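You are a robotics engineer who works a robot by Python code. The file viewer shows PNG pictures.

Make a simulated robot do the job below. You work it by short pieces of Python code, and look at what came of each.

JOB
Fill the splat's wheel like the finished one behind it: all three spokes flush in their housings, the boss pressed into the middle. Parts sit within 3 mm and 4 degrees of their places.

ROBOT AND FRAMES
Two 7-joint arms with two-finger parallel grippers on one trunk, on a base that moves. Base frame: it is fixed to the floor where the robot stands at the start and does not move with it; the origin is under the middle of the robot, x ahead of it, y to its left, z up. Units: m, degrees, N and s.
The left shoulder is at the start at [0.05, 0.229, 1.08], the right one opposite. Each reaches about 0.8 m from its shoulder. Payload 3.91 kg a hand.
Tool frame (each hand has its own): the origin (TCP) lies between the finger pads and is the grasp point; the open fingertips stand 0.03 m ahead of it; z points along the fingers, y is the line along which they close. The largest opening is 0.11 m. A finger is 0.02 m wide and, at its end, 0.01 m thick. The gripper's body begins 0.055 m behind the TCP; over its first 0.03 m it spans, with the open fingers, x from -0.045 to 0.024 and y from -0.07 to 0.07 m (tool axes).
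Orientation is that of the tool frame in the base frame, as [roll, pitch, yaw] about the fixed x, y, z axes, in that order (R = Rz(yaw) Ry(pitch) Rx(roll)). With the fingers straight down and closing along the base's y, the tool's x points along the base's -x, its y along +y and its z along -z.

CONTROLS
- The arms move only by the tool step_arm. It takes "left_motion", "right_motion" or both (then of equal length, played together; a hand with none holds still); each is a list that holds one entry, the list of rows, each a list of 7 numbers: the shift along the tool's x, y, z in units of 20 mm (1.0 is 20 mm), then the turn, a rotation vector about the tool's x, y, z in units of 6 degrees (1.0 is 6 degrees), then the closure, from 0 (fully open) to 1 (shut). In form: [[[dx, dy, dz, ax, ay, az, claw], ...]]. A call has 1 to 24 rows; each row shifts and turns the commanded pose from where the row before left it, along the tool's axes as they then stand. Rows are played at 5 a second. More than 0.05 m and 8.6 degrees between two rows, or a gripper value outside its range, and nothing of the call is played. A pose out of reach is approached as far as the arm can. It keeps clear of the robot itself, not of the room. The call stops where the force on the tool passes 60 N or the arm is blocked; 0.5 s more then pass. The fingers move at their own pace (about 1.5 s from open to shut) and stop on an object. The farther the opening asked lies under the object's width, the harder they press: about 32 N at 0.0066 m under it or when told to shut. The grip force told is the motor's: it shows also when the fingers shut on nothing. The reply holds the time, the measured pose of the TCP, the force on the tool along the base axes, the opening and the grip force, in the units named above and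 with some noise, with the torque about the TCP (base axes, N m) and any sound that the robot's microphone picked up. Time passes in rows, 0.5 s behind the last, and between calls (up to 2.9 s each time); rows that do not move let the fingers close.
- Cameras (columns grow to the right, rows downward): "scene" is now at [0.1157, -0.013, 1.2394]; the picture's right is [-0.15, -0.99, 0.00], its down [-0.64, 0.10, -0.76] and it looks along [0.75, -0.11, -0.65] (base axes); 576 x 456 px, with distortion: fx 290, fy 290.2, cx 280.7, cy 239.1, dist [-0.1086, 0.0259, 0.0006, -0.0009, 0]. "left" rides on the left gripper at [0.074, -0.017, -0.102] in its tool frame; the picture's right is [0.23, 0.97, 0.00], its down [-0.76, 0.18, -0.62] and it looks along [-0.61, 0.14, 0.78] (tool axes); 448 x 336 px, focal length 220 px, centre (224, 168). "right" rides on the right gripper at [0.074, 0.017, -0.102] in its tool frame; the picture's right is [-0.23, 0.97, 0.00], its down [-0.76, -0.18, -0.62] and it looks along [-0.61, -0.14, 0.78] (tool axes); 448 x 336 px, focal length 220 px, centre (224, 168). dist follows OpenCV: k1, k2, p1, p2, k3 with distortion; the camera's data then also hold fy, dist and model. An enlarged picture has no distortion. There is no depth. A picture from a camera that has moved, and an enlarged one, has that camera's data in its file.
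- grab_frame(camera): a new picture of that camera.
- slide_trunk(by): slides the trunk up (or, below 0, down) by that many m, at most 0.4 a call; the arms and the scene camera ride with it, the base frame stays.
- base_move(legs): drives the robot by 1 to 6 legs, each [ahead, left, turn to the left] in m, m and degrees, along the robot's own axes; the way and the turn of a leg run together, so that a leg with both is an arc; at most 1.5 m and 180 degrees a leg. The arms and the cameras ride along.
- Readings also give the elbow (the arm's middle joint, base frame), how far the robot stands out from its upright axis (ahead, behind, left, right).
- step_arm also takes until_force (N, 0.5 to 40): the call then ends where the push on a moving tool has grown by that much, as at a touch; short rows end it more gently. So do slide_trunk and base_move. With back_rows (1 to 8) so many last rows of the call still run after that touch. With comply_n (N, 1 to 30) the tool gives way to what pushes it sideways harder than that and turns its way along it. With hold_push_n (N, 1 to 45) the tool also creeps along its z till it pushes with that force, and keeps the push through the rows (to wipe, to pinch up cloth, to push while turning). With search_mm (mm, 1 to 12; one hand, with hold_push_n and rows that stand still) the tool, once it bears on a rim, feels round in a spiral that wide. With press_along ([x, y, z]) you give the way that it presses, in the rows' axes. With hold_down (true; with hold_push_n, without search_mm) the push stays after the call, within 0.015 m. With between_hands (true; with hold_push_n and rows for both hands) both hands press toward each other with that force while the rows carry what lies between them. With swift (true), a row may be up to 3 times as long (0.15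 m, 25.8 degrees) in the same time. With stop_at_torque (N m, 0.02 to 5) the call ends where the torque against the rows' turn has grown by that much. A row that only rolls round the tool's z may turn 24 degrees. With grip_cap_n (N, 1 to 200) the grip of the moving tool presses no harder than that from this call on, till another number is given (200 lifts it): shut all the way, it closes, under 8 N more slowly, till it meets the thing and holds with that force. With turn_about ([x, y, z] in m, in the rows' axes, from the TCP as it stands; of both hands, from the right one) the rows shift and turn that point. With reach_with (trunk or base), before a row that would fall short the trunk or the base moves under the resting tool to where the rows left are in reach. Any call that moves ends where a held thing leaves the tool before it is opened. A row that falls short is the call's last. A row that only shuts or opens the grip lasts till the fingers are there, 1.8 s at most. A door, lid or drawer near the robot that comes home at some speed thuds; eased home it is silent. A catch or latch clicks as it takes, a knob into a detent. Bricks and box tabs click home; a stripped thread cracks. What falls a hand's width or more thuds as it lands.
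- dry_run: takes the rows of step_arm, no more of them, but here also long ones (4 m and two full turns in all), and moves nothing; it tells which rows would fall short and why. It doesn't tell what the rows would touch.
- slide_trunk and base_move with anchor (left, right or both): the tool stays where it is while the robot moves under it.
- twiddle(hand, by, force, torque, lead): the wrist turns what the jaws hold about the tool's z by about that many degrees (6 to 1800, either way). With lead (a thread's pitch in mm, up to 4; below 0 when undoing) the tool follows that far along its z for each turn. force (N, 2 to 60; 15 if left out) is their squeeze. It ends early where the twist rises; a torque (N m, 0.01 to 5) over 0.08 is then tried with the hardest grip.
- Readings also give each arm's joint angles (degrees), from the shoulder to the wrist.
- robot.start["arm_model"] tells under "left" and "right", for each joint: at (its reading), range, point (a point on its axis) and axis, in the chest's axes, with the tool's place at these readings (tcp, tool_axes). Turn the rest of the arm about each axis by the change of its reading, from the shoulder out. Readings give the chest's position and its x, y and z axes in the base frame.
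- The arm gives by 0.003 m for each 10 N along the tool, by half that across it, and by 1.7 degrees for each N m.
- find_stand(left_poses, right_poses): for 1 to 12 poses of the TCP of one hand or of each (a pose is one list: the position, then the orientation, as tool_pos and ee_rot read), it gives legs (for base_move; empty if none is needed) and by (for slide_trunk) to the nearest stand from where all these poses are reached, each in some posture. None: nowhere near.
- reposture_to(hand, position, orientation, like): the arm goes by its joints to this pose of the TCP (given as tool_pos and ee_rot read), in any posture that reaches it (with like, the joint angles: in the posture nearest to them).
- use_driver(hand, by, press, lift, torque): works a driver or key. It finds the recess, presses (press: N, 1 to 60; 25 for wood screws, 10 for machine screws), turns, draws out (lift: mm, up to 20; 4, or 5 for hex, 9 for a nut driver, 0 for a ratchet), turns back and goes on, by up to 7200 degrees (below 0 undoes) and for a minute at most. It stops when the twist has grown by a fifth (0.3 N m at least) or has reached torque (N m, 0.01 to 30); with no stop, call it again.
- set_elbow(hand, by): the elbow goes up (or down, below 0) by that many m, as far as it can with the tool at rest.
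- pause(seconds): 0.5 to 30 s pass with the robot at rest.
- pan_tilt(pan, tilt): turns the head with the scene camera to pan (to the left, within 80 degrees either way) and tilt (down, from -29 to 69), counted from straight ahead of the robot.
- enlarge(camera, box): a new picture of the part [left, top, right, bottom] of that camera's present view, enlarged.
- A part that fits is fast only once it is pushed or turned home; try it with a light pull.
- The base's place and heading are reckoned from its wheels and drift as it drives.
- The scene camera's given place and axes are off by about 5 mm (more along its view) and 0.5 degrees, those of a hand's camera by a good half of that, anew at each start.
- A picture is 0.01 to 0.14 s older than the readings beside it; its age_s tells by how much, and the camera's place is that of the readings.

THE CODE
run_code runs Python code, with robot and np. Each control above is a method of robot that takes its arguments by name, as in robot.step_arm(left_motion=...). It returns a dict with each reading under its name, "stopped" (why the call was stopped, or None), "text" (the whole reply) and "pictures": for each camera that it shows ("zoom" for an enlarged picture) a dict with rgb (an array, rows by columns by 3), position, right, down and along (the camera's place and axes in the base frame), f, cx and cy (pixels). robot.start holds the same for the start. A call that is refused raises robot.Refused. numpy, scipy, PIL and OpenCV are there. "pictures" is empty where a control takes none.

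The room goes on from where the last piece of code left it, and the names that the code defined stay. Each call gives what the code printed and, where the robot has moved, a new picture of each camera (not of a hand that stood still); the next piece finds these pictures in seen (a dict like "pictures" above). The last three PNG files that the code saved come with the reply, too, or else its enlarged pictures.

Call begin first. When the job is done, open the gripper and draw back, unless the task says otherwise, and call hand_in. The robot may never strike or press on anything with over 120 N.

Request:
begin()

```text
The code runs in /workdir/runs/start0.
clock: 0.0
left_tool_pos: [0.5108, 0.1264, 1.0051]
left_ee_rot: [179.9, 0.0, -180.0]
left_ft_force: [-0.2, 0.9, -0.5]
left_ft_torque: [-0.01, 0.0, -0.01]
left_width: 0.1099
left_finger_force: 0.1
left_joint angles: [95.2, 27.4, -76.7, 82.6, -87.3, 106.2, -123.8]
left_elbow: [0.3275, 0.3521, 1.1092]
right_tool_pos: [0.4107, -0.2814, 1.0683]
right_ee_rot: [180.0, 0.0, 179.9]
right_ft_force: [-0.5, -0.6, -0.1]
right_ft_torque: [0.02, -0.04, 0.0]
right_width: 0.1102
right_finger_force: 0.2
right_joint angles: [102.8, 57.4, -72.6, 104.3, -75.1, 115.2, -128.6]
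right_elbow: [0.2283, -0.4774, 1.126]
trunk travel left (down, up): [-0.3, 0.203]
robot x, y, heading: [0.0019, -0.0025, -0.1]
stands out: [0.557, 0.295, 0.423, 0.548]
chest position: [0.0006, -0.0001, 1.0797]
chest axes: [[1.0, 0.0, 0.0], [0.0, 1.0, 0.0], [0.0, 0.0, 1.0]]
head pan, tilt: [-8.6, 40.5]
at 0 s; pictures: scene, right, left
```

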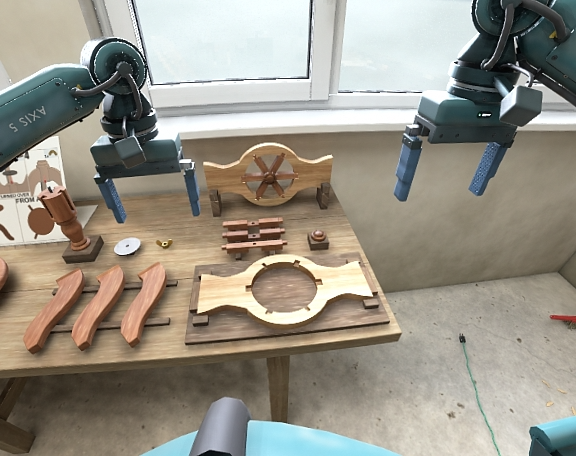

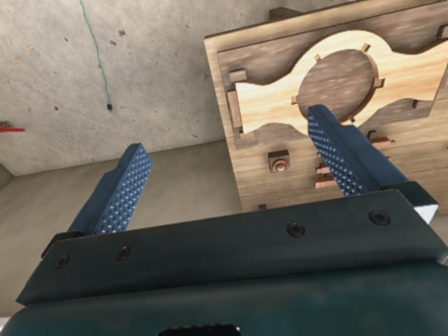

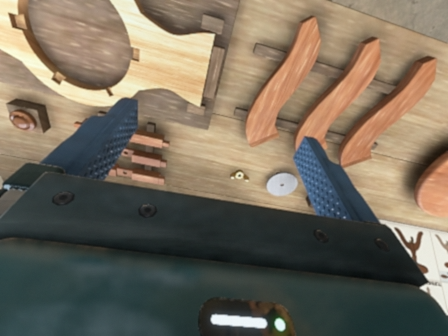

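```python
import numpy as np, cv2
from PIL import Image
print(robot.start.keys())
print(robot.start['text'][:300])
for k,v in robot.start['pictures'].items():
    print(k,{a:b for a,b in v.items() if a!='rgb'})
r=robot.enlarge(camera='scene',box=[195,130,345,230]); Image.fromarray(r['pictures']['zoom']['rgb']).save('z1.png')
print({a:b for a,b in r['pictures']['zoom'].items() if a!='rgb'}, r['pictures']['zoom']['rgb'].shape)
r=robot.enlarge(camera='scene',box=[210,200,340,280]); Image.fromarray(r['pictures']['zoom']['rgb']).save('z2.png')
r=robot.enlarge(camera='scene',box=[180,235,400,355]); Image.fromarray(r['pictures']['zoom']['rgb']).save('z3.png')
```

```text
dict_keys(['stopped', 'text', 'clock', 'left_tool_pos', 'left_ee_rot', 'left_ft_force', 'left_ft_torque', 'left_width', 'left_finger_force', 'left_joint angles', 'left_elbow', 'right_tool_pos', 'right_ee_rot', 'right_ft_force', 'right_ft_torque', 'right_width', 'right_finger_force', 'right_joint angles', 'right_elbow', 'trunk travel left (down, up)', 'robot x, y, heading', 'stands out', 'chest position', 'chest axes', 'head pan, tilt', 'pictures', 'arm_model'])
clock: 0.0
left_tool_pos: [0.5108, 0.1264, 1.0051]
left_ee_rot: [179.9, 0.0, -180.0]
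left_ft_force: [-0.2, 0.9, -0.5]
left_ft_torque: [-0.01, 0.0, -0.01]
left_width: 0.1099
left_finger_force: 0.1
left_joint angles: [95.2, 27.4, -76.7, 82.6, -87.3, 106.2, -123.8]
left_elbow: [0.3275, 0.3521, 1.1092]

scene {'position': array([ 0.1157, -0.013 ,  1.2394]), 'right': array([-0.1488, -0.9889,  0.    ]), 'down': array([-0.6429,  0.0967, -0.7598]), 'along': array([ 0.7514, -0.1131, -0.6501]), 'f': 290.0, 'cx': 280.7, 'cy': 239.1, 'fy': 290.2, 'dist': array([-0.1086,  0.0259,  0.0006, -0.0009,  0.    ]), 'model': 'radial', 'age_s': 0.027}
right {'position': array([ 0.3367, -0.2639,  1.1725]), 'right': array([ 2.288e-01,  9.735e-01, -4.000e-04]), 'down': array([ 0.761 , -0.1786,  0.6236]), 'along': array([ 0.6071, -0.1431, -0.7817]), 'f': 220.1, 'cx': 224.0, 'cy': 168.0, 'age_s': 0.021}
left {'position': array([0.4352, 0.1084, 1.109 ]), 'right': array([-2.275e-01,  9.737e-01, -7.000e-04]), 'down': array([0.7613, 0.1783, 0.6234]), 'along': array([ 0.6072,  0.1413, -0.7819]), 'f': 220.1, 'cx': 224.0, 'cy': 168.0, 'age_s': 0.04}
{'position': array([ 0.1157, -0.013 ,  1.2394]), 'right': array([-0.1488, -0.9889,  0.    ]), 'down': array([-0.6429,  0.0967, -0.7598]), 'along': array([ 0.7514, -0.1131, -0.6501]), 'f': 1088.2, 'cx': 329.3, 'cy': 454.0, 'age_s': 0.027} (454, 576, 3)
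at 0 s; pictures: z1.png, z2.png, z3.png
```

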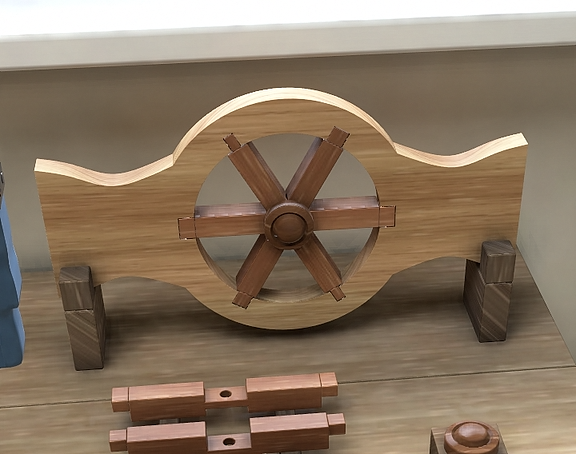

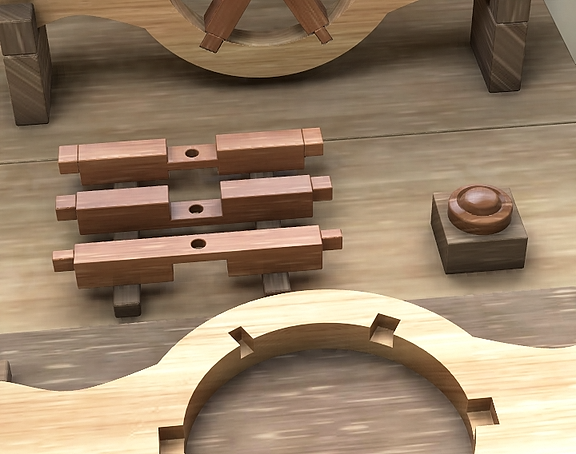

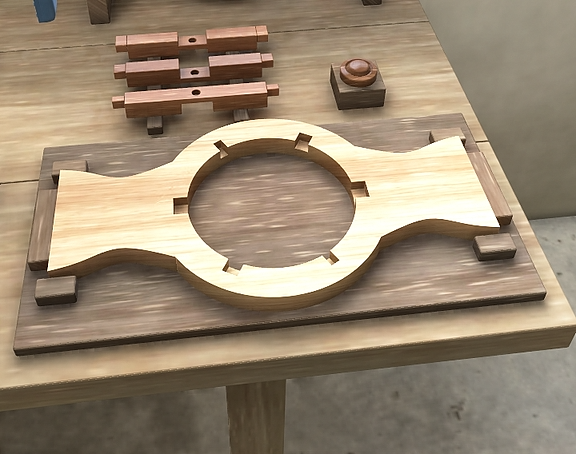

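```python
def zoom(cam,box,name):
    r=robot.enlarge(camera=cam,box=box); p=r['pictures']['zoom']; Image.fromarray(p['rgb']).save(name); return p
Z={}
Z['model']=zoom('scene',[228,140,312,206],'z1.png')
Z['spokes']=zoom('scene',[212,205,296,271],'z2.png')
Z['ring']=zoom('scene',[235,247,335,326],'z3.png')
for k,v in Z.items(): print(k,{a:b for a,b in v.items() if a!='rgb'},v['rgb'].shape)
print(robot.start['arm_model'])
```

```text
model {'position': array([ 0.1157, -0.013 ,  1.2394]), 'right': array([-0.1488, -0.9889,  0.    ]), 'down': array([-0.6429,  0.0967, -0.7598]), 'along': array([ 0.7514, -0.1131, -0.6501]), 'f': 1950.6, 'cx': 361.0, 'cy': 677.3, 'age_s': 0.027} (454, 576, 3)
spokes {'position': array([ 0.1157, -0.013 ,  1.2394]), 'right': array([-0.1488, -0.9889,  0.    ]), 'down': array([-0.6429,  0.0967, -0.7598]), 'along': array([ 0.7514, -0.1131, -0.6501]), 'f': 1976.4, 'cx': 471.4, 'cy': 234.6, 'age_s': 0.027} (454, 576, 3)
ring {'position': array([ 0.1157, -0.013 ,  1.2394]), 'right': array([-0.1488, -0.9889,  0.    ]), 'down': array([-0.6429,  0.0967, -0.7598]), 'along': array([ 0.7514, -0.1131, -0.6501]), 'f': 1645.0, 'cx': 262.6, 'cy': -44.7, 'age_s': 0.027} (454, 576, 3)
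{'left': {'at': [95.2, 27.37, -76.66, 82.65, -87.29, 106.16, -123.79], 'range': [[-66.0, 170.0], [-23.0, 147.0], [-147.0, 147.0], [2.0, 144.0], [-164.0, 164.0], [-115.0, 115.0], [-172.0, 172.0]], 'point': [[0.05, 0.1646, 0.0], [0.05, 0.229, 0.0], [0.1322, 0.2718, 0.0075], [0.3326, 0.3543, 0.0303], [0.4004, 0.289, 0.058], [0.5094, 0.1261, 0.1147], [0.5094, 0.1261, 0.0597]], 'axis': [[0.0, -1.0, 0.0], [-0.0906, 0.0, 0.9959], [-0.8844, -0.4598, -0.0804], [0.1938, -0.2048, -0.9594], [-0.5343, 0.7981, -0.2783], [0.831, 0.5563, -0.0002], [0.0002, 0.0001, 1.0]], 'slides': [False, False, False, False, False, False, False], 'tcp': [0.5094, 0.1261, -0.0753], 'tool_axes': [[-1.0, -0.0001, 0.0002], [-0.0001, 1.0, -0.0001], [-0.0002, -0.0001, -1.0]]}, 'right': {'at': [102.84, 57.41, -72.65, 104.31, -75.14, 115.16, -128.61], 'range': [[-66.0, 170.0], [-23.0, 147.0], [-147.0, 147.0], [2.0, 144.0], [-164.0, 164.0], [-115.0, 115.0], [-172.0, 172.0]], 'point': [[0.05, -0.1646, 0.0], [0.05, -0.229, 0.0], [0.0988, -0.3074, 0.0111], [0.2272, -0.4799, 0.0465], [0.2952, -0.4259, 0.092], [0.4106, -0.2817, 0.1787], [0.4106, -0.2817, 0.1237]], 'axis': [[0.0, -1.0, 0.0], [0.2222, 0.0, -0.975], [0.5252, -0.8425, 0.1197], [-0.4571, -0.1607, 0.8748], [0.5657, 0.7065, 0.4254], [-0.7806, 0.625, 0.0], [0.0001, 0.0001, -1.0]], 'slides': [False, False, False, False, False, False, False], 'tcp': [0.4106, -0.2817, -0.0113], 'tool_axes': [[-1.0, 0.0013, -0.0001], [0.0013, 1.0, 0.0001], [0.0001, 0.0001, -1.0]]}}
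at 0 s; pictures: z1.png, z2.png, z3.png
```

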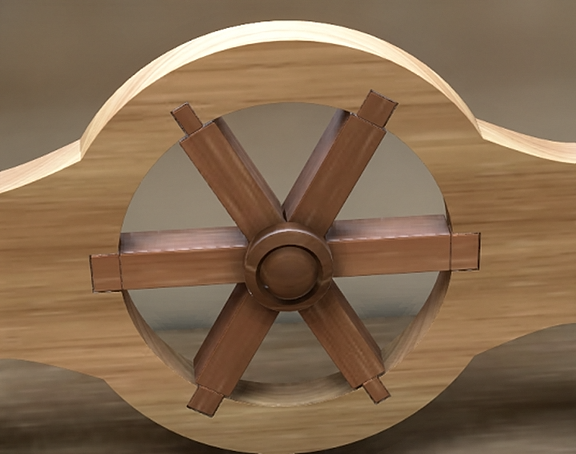

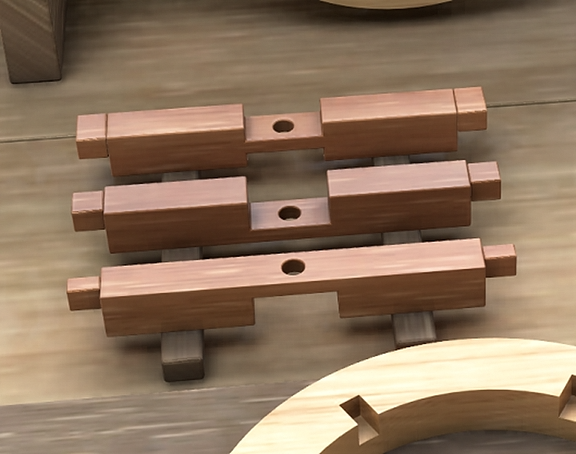

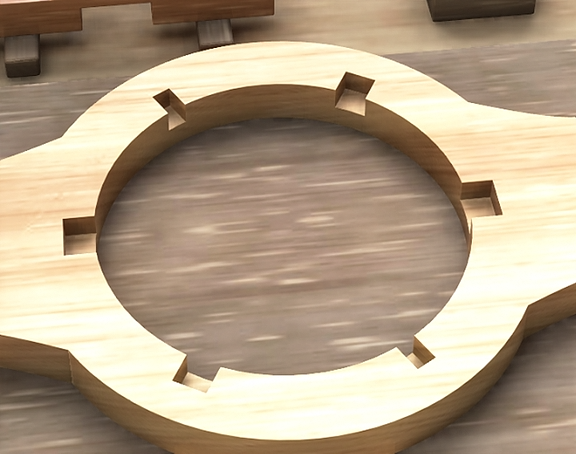

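```python
from scipy.spatial.transform import Rotation as Rot
from scipy.optimize import least_squares
np.set_printoptions(precision=4,suppress=True,linewidth=150)
def ray(p,u,v):
    if 'dist' in p and p.get('dist') is not None:
        K=np.array([[p['f'],0,p['cx']],[0,p.get('fy',p['f']),p['cy']],[0,0,1.]])
        x,y=cv2.undistortPoints(np.array([[[u,v]]],float),K,np.array(p['dist'],float))[0,0]
    else:
        x,y=(u-p['cx'])/p['f'],(v-p['cy'])/p['f']
    d=x*np.array(p['right'])+y*np.array(p['down'])+np.array(p['along'])
    return np.array(p['position']),d/np.linalg.norm(d)
def onz(p,u,v,z):
    o,d=ray(p,u,v); return o+d*(z-o[2])/d[2]
def tri(obs):
    A=np.zeros((3,3));b=np.zeros(3);rs=[]
    for p,u,v in obs:
        o,d=ray(p,u,v);M=np.eye(3)-np.outer(d,d);A+=M;b+=M@o;rs.append((o,M))
    X=np.linalg.solve(A,b);return X,[round(float(np.linalg.norm(M@(X-o))),4) for o,M in rs]
def proj(p,X):
    X=np.atleast_2d(X)-np.array(p['position']);x=X@p['right'];y=X@p['down'];z=X@p['along']
    x=x/z;y=y/z
    if p.get('dist') is not None:
        k1,k2,p1,p2,k3=p['dist'];r2=x*x+y*y;s=1+k1*r2+k2*r2*r2+k3*r2**3
        x,y=x*s+2*p1*x*y+p2*(r2+2*x*x),y*s+p1*(r2+2*y*y)+2*p2*x*y
    return np.c_[x*p['f']+p['cx'],y*p.get('fy',p['f'])+p['cy']]
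S=robot.start['pictures']
print(tri([(S['scene'],318,233),(S['right'],280,166),(S['left'],21,121)]))
print('corner',tri([(S['scene'],401,333),(S['right'],205,38)]))
print('left housing',tri([(Z['ring'],63,235),(S['left'],139,54)]))
for z in (0.76,0.78,0.80):
    print(z,[onz(Z['ring'],u,v,z)[:2] for u,v in [(63,235),(499,197),(160,93),(361,76),(190,387),(425,365)]])
```

```text
(array([ 0.6941, -0.2045,  0.7468]), [0.0032, 0.0022, 0.0015])
corner (array([ 0.3941, -0.3121,  0.7055]), [0.0018, 0.0018])
left housing (array([0.5337, 0.0014, 0.7464]), [0.0004, 0.0004])
0.76 [array([0.5218, 0.0014]), array([ 0.5157, -0.1647]), array([ 0.5905, -0.0421]), array([ 0.588 , -0.1252]), array([ 0.4482, -0.0379]), array([ 0.445 , -0.1196])]
0.78 [array([0.5049, 0.0008]), array([ 0.499 , -0.1583]), array([ 0.5707, -0.0409]), array([ 0.5683, -0.1205]), array([ 0.4344, -0.0368]), array([ 0.4313, -0.1152])]
0.8 [array([0.4879, 0.0002]), array([ 0.4823, -0.152 ]), array([ 0.5509, -0.0397]), array([ 0.5485, -0.1158]), array([ 0.4205, -0.0358]), array([ 0.4176, -0.1107])]
at 0 s; pictures: none, as the robot has not moved
```

```python
for nm,u,v in [('far',284,126),('mid',290,212),('near',293,266)]:
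    print(nm,onz(Z['spokes'],u,v,0.745))
print('leg',onz(S['scene'],280,422,0.0))
print(robot.find_stand(right_poses=[[0.75,-0.12,0.74,180,0,90],[0.70,-0.2,0.74,180,0,180],[0.53,-0.085,0.74,180,0,90],[0.53,-0.085,0.74,180,0,150],[0.53,-0.085,0.74,180,0,210],[0.75,-0.12,0.82,180,0,90]]))
r=robot.pan_tilt(pan=0,tilt=69)
print(r['text'])
```

```text
far [ 0.7665 -0.033   0.745 ]
mid [ 0.7111 -0.0311  0.745 ]
near [ 0.6791 -0.0297  0.745 ]
leg [ 0.4707 -0.0642  0.    ]
{'stopped': None, 'text': 'legs: [[0.225, 0.225, 0.0]]\nby: -0.1', 'legs': [[0.225, 0.225, 0.0]], 'by': -0.1, 'pictures': {}}
clock: 1.3
left_tool_pos: [0.5108, 0.1265, 1.0051]
left_ee_rot: [179.9, 0.0, -180.0]
left_ft_force: [-0.2, 0.3, -0.2]
left_ft_torque: [0.0, -0.03, 0.0]
left_width: 0.1099
left_finger_force: 0.0
left_joint angles: [95.2, 27.4, -76.7, 82.6, -87.3, 106.2, -123.8]
left_elbow: [0.3275, 0.3521, 1.1092]
right_tool_pos: [0.4107, -0.2814, 1.0683]
right_ee_rot: [180.0, 0.0, 179.9]
right_ft_force: [-0.1, 0.8, 0.0]
right_ft_torque: [0.04, 0.02, -0.02]
right_width: 0.1102
right_finger_force: 0.1
right_joint angles: [102.8, 57.4, -72.6, 104.3, -75.1, 115.2, -128.6]
right_elbow: [0.2283, -0.4774, 1.126]
trunk travel left (down, up): [-0.3, 0.203]
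robot x, y, heading: [0.0019, -0.0025, -0.1]
stands out: [0.557, 0.295, 0.423, 0.548]
chest position: [0.0006, -0.0001, 1.0797]
chest axes: [[1.0, 0.0, 0.0], [0.0, 1.0, 0.0], [0.0, 0.0, 1.0]]
head pan, tilt: [-0.1, 68.7]
at 1 s; pictures: scene
```

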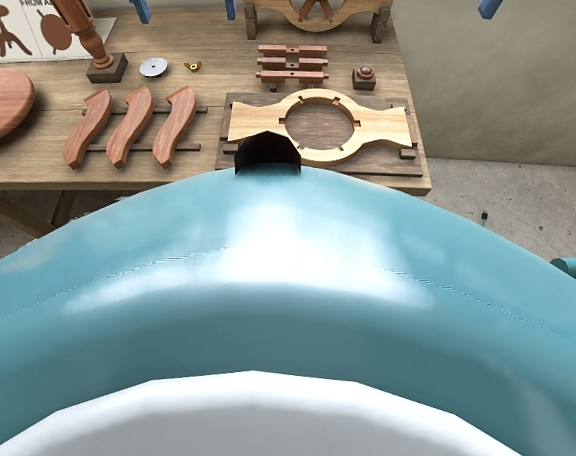

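```python
last={}
def upd(r):
    for k,v in r.items():
        if k not in('pictures','text'): last[k]=v
    return r
upd(r)
def Rm(e): return Rot.from_euler('xyz',e,degrees=True)
def pose(h): return np.array(last[h+'_tool_pos']),Rm(last[h+'_ee_rot'])
def rows_to(p0,R0,p1,R1,claw,step=0.03,astep=7.0,nmin=1):
    p1=np.array(p1,float);dR=(R0.inv()*R1).as_rotvec()
    n=int(max(nmin,np.ceil(np.linalg.norm(p1-p0)/step),np.ceil(np.degrees(np.linalg.norm(dR))/astep)))
    rows=[];R=R0
    for i in range(n):
        d=R.inv().apply((p1-p0)/n)/0.02
        rows.append([*map(float,d),*map(float,np.degrees(dR)/n/6),float(claw)])
        R=R*Rot.from_rotvec(dR/n)
    return rows
claws={'left':0.0,'right':0.0}
def show(h):
    print(h,'t',last['clock'],'pos',last[h+'_tool_pos'],'rot',last[h+'_ee_rot'],'F',last[h+'_ft_force'],'T',last[h+'_ft_torque'],'w',last[h+'_width'],'g',last[h+'_finger_force'],'stop',last['stopped'])
def step(h,rows,**kw):
    r=None
    for i in range(0,len(rows),24):
        r=upd(robot.step_arm(**{h+'_motion':[rows[i:i+24]]},**kw))
        claws[h]=rows[min(i+23,len(rows)-1)][6]
        if r['stopped']: break
    return r
def goto(h,p,e,claw=None,st=0.03,ast=7.0,quiet=False,**kw):
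    if claw is None: claw=claws[h]
    p0,R0=pose(h); R1=e if isinstance(e,Rot) else Rm(e)
    r=step(h,rows_to(p0,R0,p,R1,claw,st,ast),**kw)
    if not quiet: show(h)
    return r
upd(robot.pan_tilt(pan=-8,tilt=45))
r=goto('right',[0.36,-0.36,1.0],[180,0,90])
r=goto('right',[0.36,-0.40,0.95],[180,0,0])
print(r['text'])
```

```text
right t 5.7 pos [0.3613, -0.3602, 0.9979] rot [179.9, 0.1, 90.0] F [-0.2, -0.8, -0.3] T [-0.04, 0.02, -0.04] w 0.1102 g 0.1 stop None
right t 8.7 pos [0.3594, -0.4007, 0.9529] rot [-179.9, 0.1, -0.1] F [-0.2, -0.1, -0.1] T [-0.01, 0.0, 0.04] w 0.1102 g 0.0 stop None
clock: 8.7
left_tool_pos: [0.5107, 0.1264, 1.0052]
left_ee_rot: [179.9, 0.0, -180.0]
left_ft_force: [0.3, 0.1, -0.1]
left_ft_torque: [-0.01, -0.02, -0.02]
left_width: 0.1099
left_finger_force: 0.0
left_joint angles: [95.1, 27.4, -76.7, 82.7, -87.3, 106.1, -123.8]
left_elbow: [0.3331, 0.3531, 1.1118]
right_tool_pos: [0.3594, -0.4007, 0.9529]
right_ee_rot: [-179.9, 0.1, -0.1]
right_ft_force: [-0.2, -0.1, -0.1]
right_ft_torque: [-0.01, 0.0, 0.04]
right_width: 0.1102
right_finger_force: 0.0
right_joint angles: [97.6, 85.1, -86.2, 115.5, -84.2, 100.0, 31.1]
right_elbow: [0.0936, -0.538, 1.0895]
right joints allow a turn about the tool's z of: [140.0, -200.0]
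trunk travel left (down, up): [-0.3, 0.203]
robot x, y, heading: [0.0019, -0.0025, -0.1]
stands out: [0.557, 0.295, 0.423, 0.597]
chest position: [-0.0006, 0.0001, 1.0812]
chest axes: [[1.0, 0.0, 0.0], [0.0, 1.0, 0.0001], [0.0, -0.0001, 1.0]]
head pan, tilt: [-7.9, 44.9]
at 9 s; pictures: scene, right
```

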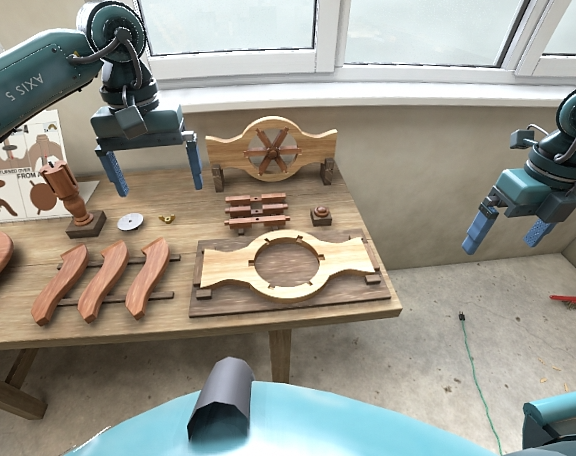

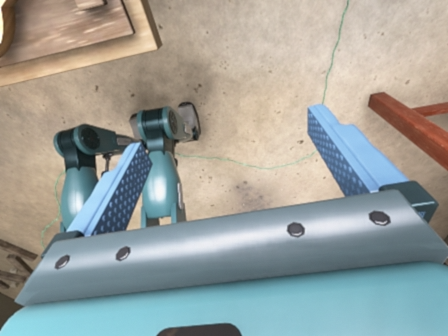

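```python
A1=seen['right']
print('toe',onz(A1,188,102,0.02),onz(A1,195,140,0.02))
r=goto('right',[0.36,-0.36,0.95],[180,0,-40])
A2=robot.grab_frame(camera='right')['pictures']['right']
p=zoom('right',[0,0,448,230],'z1.png')
```

```text
toe [ 0.0657 -0.1468  0.02  ] [-0.147  -0.1136  0.02  ]
right t 10.3 pos [0.3604, -0.3592, 0.9493] rot [-179.9, 0.0, -40.2] F [0.8, -0.2, 0.9] T [-0.02, 0.02, 0.02] w 0.1102 g 0.1 stop None
at 10 s; pictures: scene, right, z1.png
```

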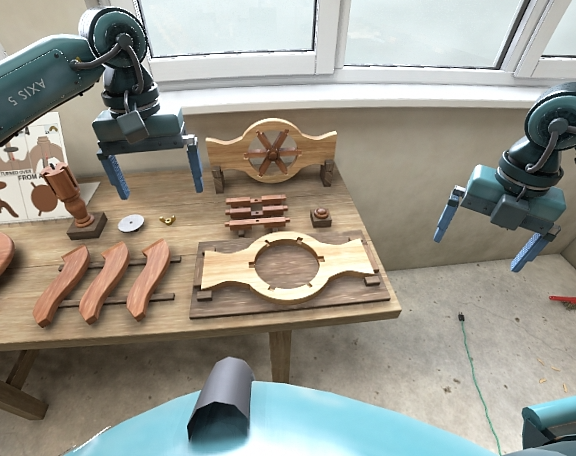

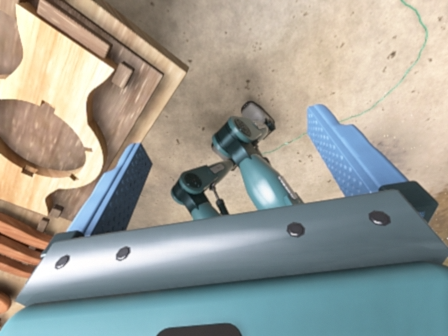

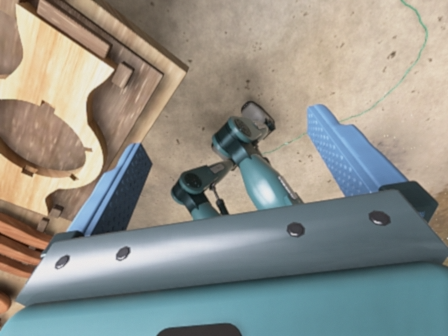

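```python
print('knee R',tri([(A1,155,122),(A2,231,141)]))
print('knee L',tri([(A1,73,141),(A2,186,187)]))
print('knee R front',tri([(A1,153,109),(A2,218,131)]))
r=goto('right',[0.36,-0.30,0.95],[180,0,90])
```

```text
knee R (array([0.0295, 0.026 , 0.0929]), [0.0051, 0.0051])
knee L (array([0.2155, 0.0481, 0.5429]), [0.0079, 0.0079])
knee R front (array([ 0.2616, -0.2038,  0.5749]), [0.0045, 0.0045])
right t 14.7 pos [0.3585, -0.3, 0.9482] rot [-179.8, 0.3, 90.2] F [0.2, -0.1, 0.8] T [0.01, 0.01, 0.0] w 0.1102 g 0.0 stop None
at 15 s; pictures: scene, right
```

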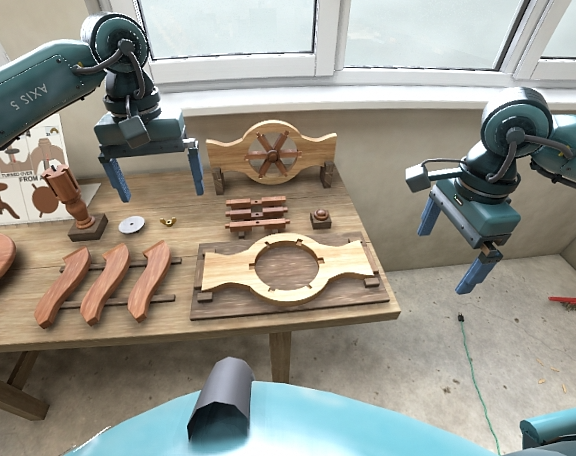

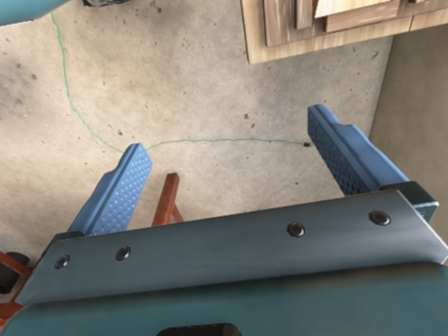

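```python
r=upd(robot.base_move(legs=[[0.0,0.12,0],[0.165,0.0,0]]))
print(r['text'])
r=upd(robot.pan_tilt(pan=-28,tilt=48))
```

```text
clock: 17.7
left_tool_pos: [0.6763, 0.2464, 1.0051]
left_ee_rot: [179.9, 0.0, 179.9]
left_ft_force: [0.1, 0.6, -0.2]
left_ft_torque: [0.03, 0.0, 0.02]
left_width: 0.1099
left_finger_force: 0.0
left_joint angles: [94.0, 27.8, -77.2, 83.5, -88.0, 105.0, -123.6]
left_elbow: [0.501, 0.4778, 1.1186]
right_tool_pos: [0.5223, -0.1778, 0.9484]
right_ee_rot: [-179.8, 0.1, 90.1]
right_ft_force: [1.2, 0.0, -0.2]
right_ft_torque: [0.05, 0.02, -0.01]
right_width: 0.1102
right_finger_force: 0.0
right_joint angles: [88.0, 72.9, -78.0, 124.3, -84.8, 98.9, -38.5]
right_elbow: [0.3262, -0.3998, 1.0937]
trunk travel left (down, up): [-0.312, 0.191]
robot x, y, heading: [0.1663, 0.121, -0.3]
stands out: [0.557, 0.295, 0.424, 0.584]
chest position: [0.1664, 0.1226, 1.0928]
chest axes: [[1.0, -0.0021, -0.0004], [0.0021, 1.0, 0.0], [0.0004, 0.0, 1.0]]
head pan, tilt: [-7.9, 44.9]
at 19 s; pictures: scene, right, left
```

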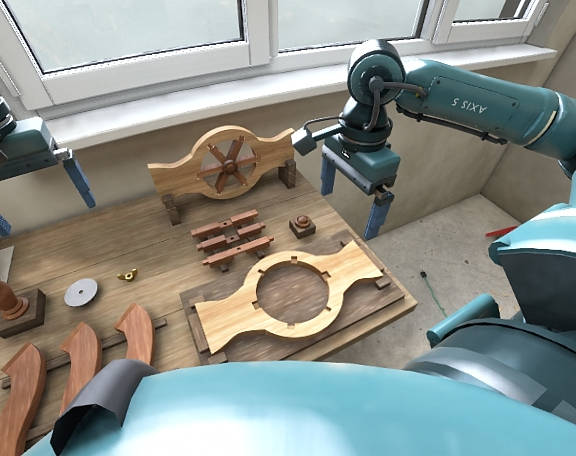

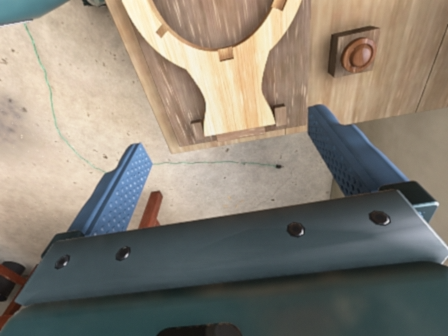

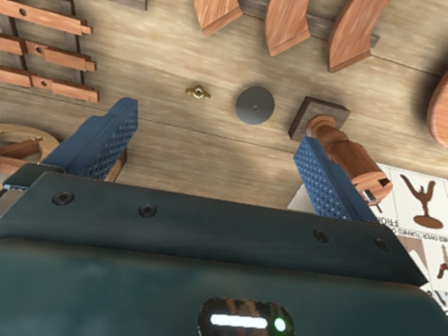

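```python
import time
def tiles(cam,box,k=3):
    W,H=(576,456) if cam=='scene' else (448,336)
    w,h=W/k,H/k
    nx=max(1,int(np.ceil((box[2]-box[0])/(w-4))));ny=max(1,int(np.ceil((box[3]-box[1])/(h-4))))
    xs=np.linspace(box[0],max(box[0],box[2]-w),nx);ys=np.linspace(box[1],max(box[1],box[3]-h),ny)
    out=[]
    for y in ys:
        for x in xs:
            x=min(x,W-w);y=min(y,H-h)
            out.append(robot.enlarge(camera=cam,box=[int(x),int(y),int(x+w),int(y+h)])['pictures']['zoom'])
    return out
def stitch(ts,box,k=3):
    cam_f=220.1;base={a:np.mean([t[a] for t in ts],0) for a in('position','right','down','along')}
    W=int((box[2]-box[0])*k);H=int((box[3]-box[1])*k)
    p=dict(base,f=cam_f*k,cx=(224-box[0])*k,cy=(168-box[1])*k)
    u,v=np.meshgrid(np.arange(W),np.arange(H));x=(u-p['cx'])/p['f'];y=(v-p['cy'])/p['f']
    acc=np.zeros((H,W,3));ws=np.zeros((H,W))
    for t in ts:
        mu=(x*t['f']+t['cx']).astype('f4');mv=(y*t['f']+t['cy']).astype('f4');h,w=t['rgb'].shape[:2]
        wt=np.clip(np.minimum(np.minimum(mu,w-1-mu),np.minimum(mv,h-1-mv))+0.01,0,20)
        acc+=cv2.remap(t['rgb'],mu,mv,cv2.INTER_CUBIC,borderMode=cv2.BORDER_REPLICATE)*wt[...,None];ws+=wt
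    p['rgb']=(acc/np.maximum(ws,1e-6)[...,None]).clip(0,255).astype('u1')
    return p
def hires(cam,box=(60,0,390,215),k=3,name=None):
    p=stitch(tiles(cam,box,k),box,k)
    r=upd(robot.pause(seconds=0.5))
    p['tp'],p['tR']=pose(cam)
    if name: Image.fromarray(p['rgb']).save(name)
    return p
C0=np.array([0.53,-0.085])
def viewpose(c,yaw,back,z):
    a=np.radians(yaw);return [c[0]+back*np.cos(a),c[1]+back*np.sin(a),z]
r=goto('right',viewpose(C0,90,0.02,0.84),[180,0,90])
t=time.time()
V={}
V[90]=hires('right',name='z1.png')
print(time.time()-t); show('right')
print({a:b for a,b in V[90].items() if a!='rgb'})
```

```text
right t 20.6 pos [0.5324, -0.0664, 0.8396] rot [-179.8, 0.2, 90.1] F [-0.3, -0.5, 0.4] T [0.0, -0.01, 0.0] w 0.1102 g 0.1 stop None
3.724571466445923
right t 21.1 pos [0.5323, -0.0661, 0.8395] rot [-179.8, 0.1, 90.1] F [-0.3, 0.3, -0.1] T [-0.01, 0.03, -0.03] w 0.1102 g 0.0 stop None
{'position': array([0.5492, 0.0077, 0.9429]), 'right': array([ 0.974 , -0.2265, -0.0021]), 'down': array([-0.1748, -0.7574,  0.6292]), 'along': array([-0.144 , -0.6125, -0.7773]), 'f': 660.3, 'cx': 492, 'cy': 504, 'tp': array([ 0.5323, -0.0661,  0.8395]), 'tR': Rotation.from_matrix(array([[-0.0017,  1.    , -0.0035],
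                            [ 1.    ,  0.0017, -0.0018],
                            [-0.0017, -0.0035, -1.    ]]))}
at 21 s; pictures: scene, right, z1.png
```

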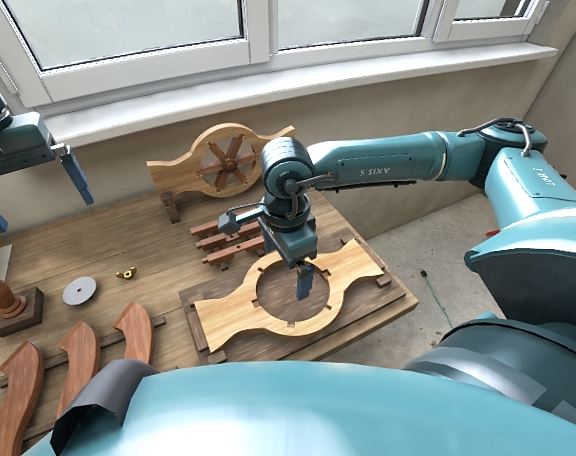

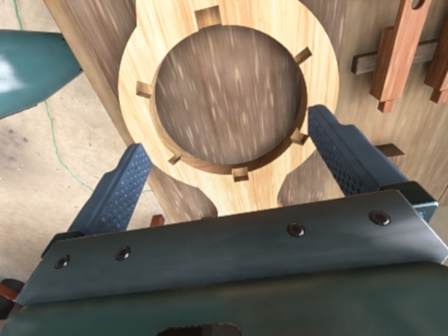

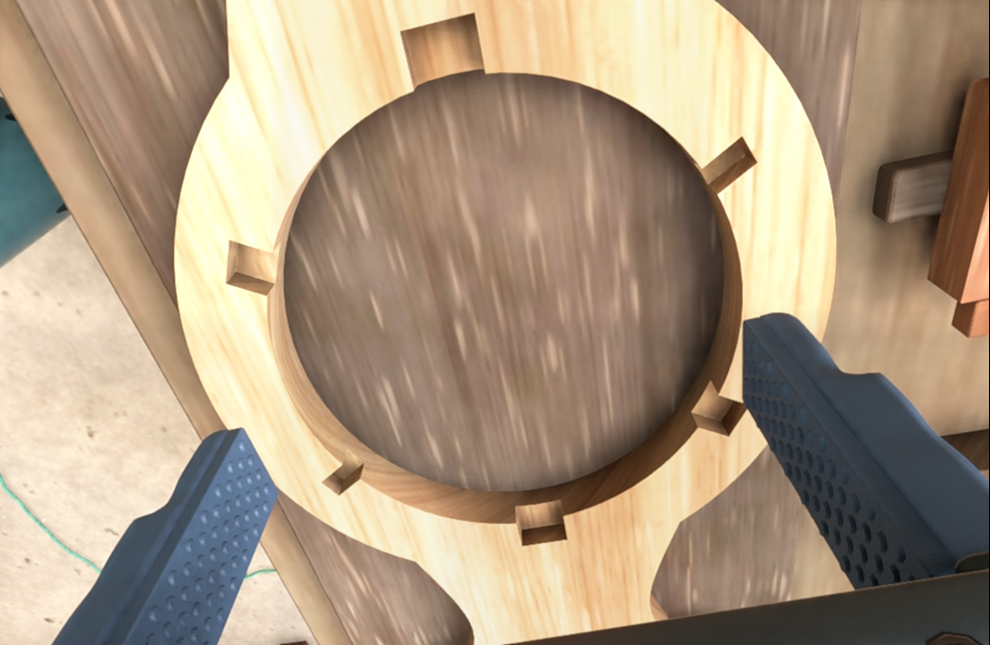

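```python
for i,yaw in enumerate([150,30,-30]):
    r=goto('right',viewpose(C0,yaw,0.02,0.84),[180,0,yaw])
    upd(robot.pause(seconds=0.5))
    V[yaw]=hires('right',name=f'z{i+1}.png'); show('right')
print(last['right_joint angles'])
```

```text
right t 23.2 pos [0.5125, -0.0747, 0.8399] rot [179.8, 0.0, 150.2] F [0.5, -0.5, 0.3] T [0.03, 0.01, -0.03] w 0.1102 g 0.1 stop None
right t 24.2 pos [0.5125, -0.0745, 0.8399] rot [179.9, 0.1, 150.0] F [-0.3, -0.7, -0.1] T [0.0, 0.0, -0.02] w 0.1102 g 0.1 stop None
right t 28.2 pos [0.546, -0.0762, 0.8425] rot [179.8, 0.1, 29.9] F [0.2, 0.2, -0.2] T [0.02, -0.03, 0.02] w 0.1102 g 0.0 stop None
right t 29.2 pos [0.5459, -0.0762, 0.8425] rot [179.8, 0.0, 30.1] F [0.0, 0.5, -0.2] T [0.0, -0.02, -0.01] w 0.1102 g 0.1 stop None
right t 31.4 pos [0.5485, -0.0951, 0.8381] rot [179.9, 0.0, -30.4] F [0.4, -0.4, 0.5] T [-0.04, 0.0, 0.0] w 0.1102 g 0.1 stop None
right t 32.4 pos [0.5485, -0.095, 0.8382] rot [179.9, 0.0, -30.1] F [0.0, -0.3, 0.0] T [-0.01, 0.02, -0.02] w 0.1102 g 0.0 stop None
[71.4, 56.2, -80.0, 120.5, -101.6, 90.5, 93.4]
at 32 s; pictures: scene, right, z1.png, z2.png, z3.png
```

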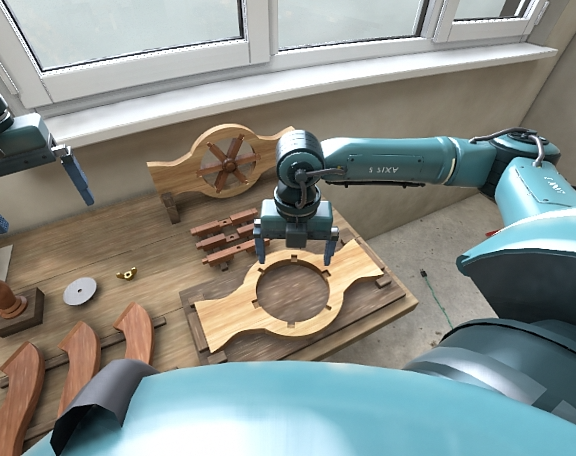

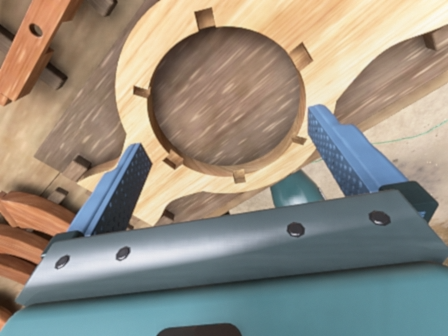

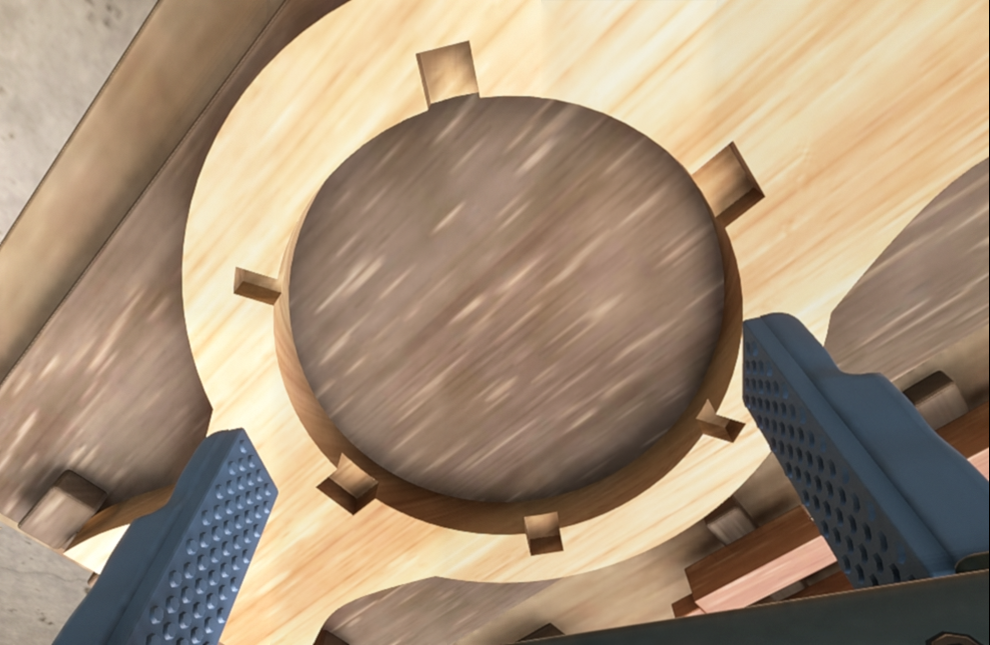

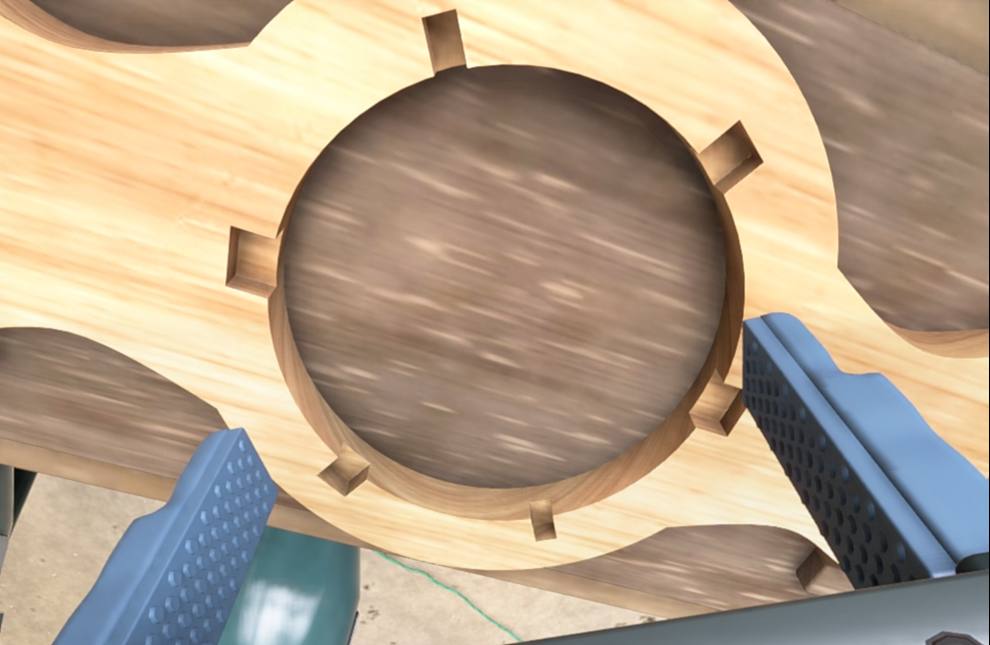

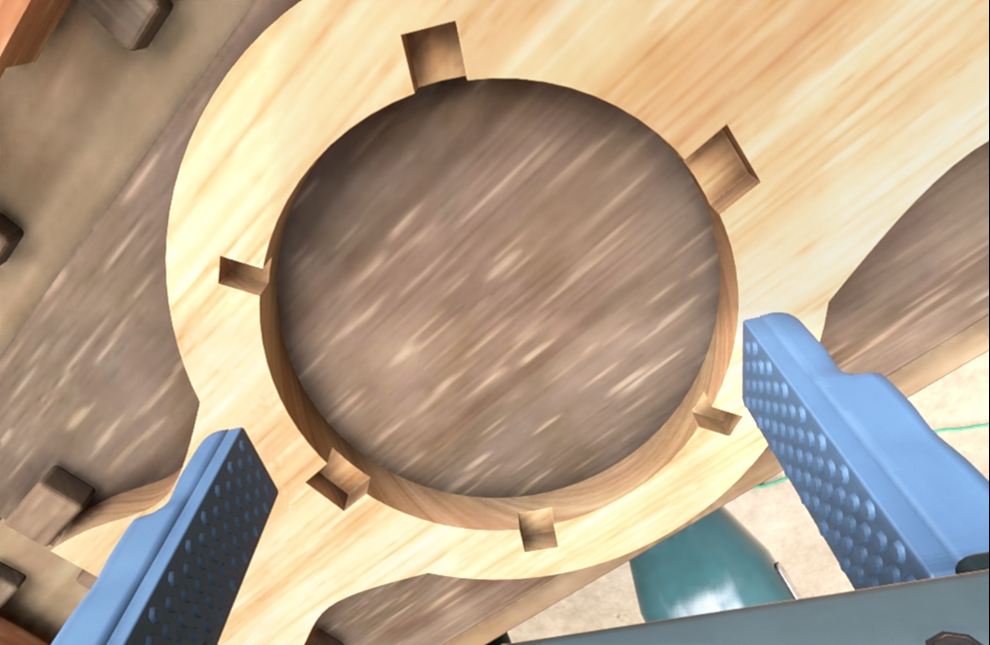

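```python
obsW={90:{(90,1):(401,32),(90,-1):(474,13),(30,1):(743,137),(30,-1):(756,163),(-30,-1):(729,436),(-90,1):(567,540),(-90,-1):(522,545),(-150,1):(338,495),(-150,-1):(323,483),(150,1):(226,283),(150,-1):(228,240)},
150:{(150,1):(416,53),(150,-1):(469,41),(90,1):(733,141),(90,-1):(765,196),(30,1):(745,424),(30,-1):(733,443),(-30,1):(563,550),(-30,-1):(530,555),(-90,1):(353,514),(-90,-1):(317,487),(-150,1):(234,293),(-150,-1):(235,267)},
30:{(30,1):(422,17),(30,-1):(456,9),(-30,1):(740,120),(-30,-1):(764,162),(-90,-1):(727,436),(-150,1):(557,538),(-150,-1):(535,541),(150,1):(345,496),(150,-1):(318,475),(90,1):(225,286),(90,-1):(230,225)},
-30:{(-30,1):(402,35),(-30,-1):(456,21),(-90,1):(727,124),(-90,-1):(760,181),(-150,1):(741,416),(-150,-1):(730,435),(150,1):(557,546),(150,-1):(524,551),(90,1):(343,510),(90,-1):(306,482),(30,1):(219,283),(30,-1):(220,256)}}
# nominal camera in tool frame
def camtool(p):
    M=np.c_[p['right'],p['down'],p['along']];return p['tR'].inv().apply(p['position']-p['tp']),p['tR'].inv()*Rot.from_matrix(M)
ct=[camtool(v) for v in V.values()]
for a,b in ct: print(a,b.as_rotvec())
cp0=np.mean([a for a,b in ct],0);cR0=Rot.concatenate([b for a,b in ct]).mean()
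def corr(p,c,d=None):
    # c: mount correction (3 shift,3 rot) ; d: per-view pose correction
    M=Rot.from_matrix(np.c_[p['right'],p['down'],p['along']]);tR=M*cR0.inv();tp=p['position']-tR.apply(cp0)
    if d is not None: tp=tp+d[:3];tR=Rot.from_rotvec(d[3:])*tR
    Mn=(tR*cR0*Rot.from_rotvec(c[3:6])).as_matrix()
    return dict(p,position=tp+tR.apply(cp0+c[:3]),right=Mn[:,0],down=Mn[:,1],along=Mn[:,2],tp2=tp,tR2=tR)
wi={90:0,-90:0,-30:1,150:1,30:2,-150:2}
def hpt(w,ang,s,r=None,dz=0):
    a=np.radians(ang+w[3]);e=np.array([np.cos(a),np.sin(a),0]);n=np.array([-np.sin(a),np.cos(a),0])
    return w[:3]+e*(w[4] if r is None else r)+n*s*w[5+wi[ang]]/2+[0,0,dz]
def fitW():
    keys=list(obsW)
    def res(x):
        c=x[:6];w=x[6:14];out=[c[:3]/0.003,c[3:]/np.radians(0.3)]
        for i,k in enumerate(keys):
            d=x[14+6*i:20+6*i];p=corr(V[k],c,d);out+=[d[:3]/0.0003,d[3:]/np.radians(0.05)]
            P=np.array([hpt(w,*kk) for kk in obsW[k]]);out.append(((proj(p,P)-np.array(list(obsW[k].values())))/0.7).ravel())
        return np.concatenate(out)
    x0=np.r_[np.zeros(6),0.53,-0.085,0.745,0,0.086,0.018,0.014,0.009,np.zeros(6*len(keys))]
    s=least_squares(res,x0,x_scale=0.001);sd=np.sqrt(np.diag(np.linalg.inv(s.jac.T@s.jac)))
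    print('rms',np.sqrt(np.mean(s.fun**2)));print('cam',s.x[:3]*1e3,np.degrees(s.x[3:6]),'sd',sd[:3]*1e3,np.degrees(sd[3:6]));print('wheel',s.x[6:14],'sd',sd[6:14]*1e3)
    print(s.x[14:].reshape(-1,6)*1e3)
    return s.x[:6],s.x[6:14]
CC,WW=fitW()
for i,(k,p,e) in enumerate([('a',[0.49,-0.085,0.88],[180,0,90]),('b',[0.60,-0.06,0.89],[180,0,90]),('c',[0.535,-0.075,0.80],[180,0,90])]):
    goto('right',p,e,quiet=True);upd(robot.pause(seconds=0.5))
    V[k]=hires('right',name=f'z{i+1}.png'); show('right')
    print(k,{kk:tuple(np.round(proj(corr(V[k],CC),hpt(WW,*kk))[0]).astype(int).tolist()) for kk in obsW[150]})
```

```text
[ 0.0736  0.0167 -0.1036] [-0.4825 -0.607   1.7236]
[ 0.0731  0.0156 -0.101 ] [-0.4799 -0.6049  1.7231]
[ 0.0719  0.0161 -0.101 ] [-0.4778 -0.6048  1.7244]
[ 0.0737  0.0173 -0.1015] [-0.4793 -0.604   1.7246]
rms 0.9407655825972073
cam [3.8978 1.1884 0.8637] [-0.2972  0.2829  0.1482] sd [2.7352 0.7803 2.9942] [0.0772 0.1945 0.236 ]
wheel [ 0.5326 -0.0858  0.7409 -1.5928  0.0883  0.0185  0.0136  0.0083] sd [  0.19     0.1777   6.387  297.5497   2.5009   0.5368   0.401    0.2621]
[[-0.3295 -0.991  -0.6681 -0.4673  0.2881  0.0774]
 [-0.2405  0.359   0.7167  0.0002  0.0243 -0.0337]
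 [ 0.9795  0.4627 -0.4723  0.273  -0.7177 -0.2516]
 [-0.4094  0.1693  0.4237  0.021   0.5956  0.2362]]
right t 37.4 pos [0.4898, -0.0855, 0.8778] rot [179.8, -0.1, 89.7] F [0.0, 0.0, 0.3] T [0.0, -0.02, 0.01] w 0.1102 g 0.2 stop None
a {(150, 1): (353, 164), (150, -1): (361, 119), (90, 1): (543, -98), (90, -1): (612, -117), (30, 1): (850, 8), (30, -1): (862, 34), (-30, 1): (836, 290), (-30, -1): (813, 323), (-90, 1): (650, 436), (-90, -1): (607, 444), (-150, 1): (437, 390), (-150, -1): (422, 376)}
right t 39.8 pos [0.6011, -0.0579, 0.8886] rot [180.0, -0.2, 90.2] F [0.1, 0.2, 0.6] T [-0.03, 0.06, -0.01] w 0.1102 g 0.1 stop None
b {(150, 1): (113, 305), (150, -1): (112, 272), (90, 1): (224, 120), (90, -1): (277, 107), (30, 1): (497, 195), (30, -1): (512, 214), (-30, 1): (548, 403), (-30, -1): (537, 428), (-90, 1): (420, 515), (-90, -1): (384, 521), (-150, 1): (224, 477), (-150, -1): (209, 467)}
right t 42.1 pos [0.5346, -0.075, 0.8019] rot [179.8, -0.2, 90.3] F [-0.7, 0.9, 0.6] T [0.0, -0.02, 0.03] w 0.1102 g 0.1 stop None
c {(150, 1): (156, 318), (150, -1): (157, 267), (90, 1): (357, 12), (90, -1): (448, -12), (30, 1): (780, 144), (30, -1): (797, 175), (-30, 1): (778, 457), (-30, -1): (753, 491), (-90, 1): (565, 602), (-90, -1): (514, 609), (-150, 1): (302, 555), (-150, -1): (281, 541)}
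at 42 s; pictures: scene, right, z1.png, z2.png, z3.png
```

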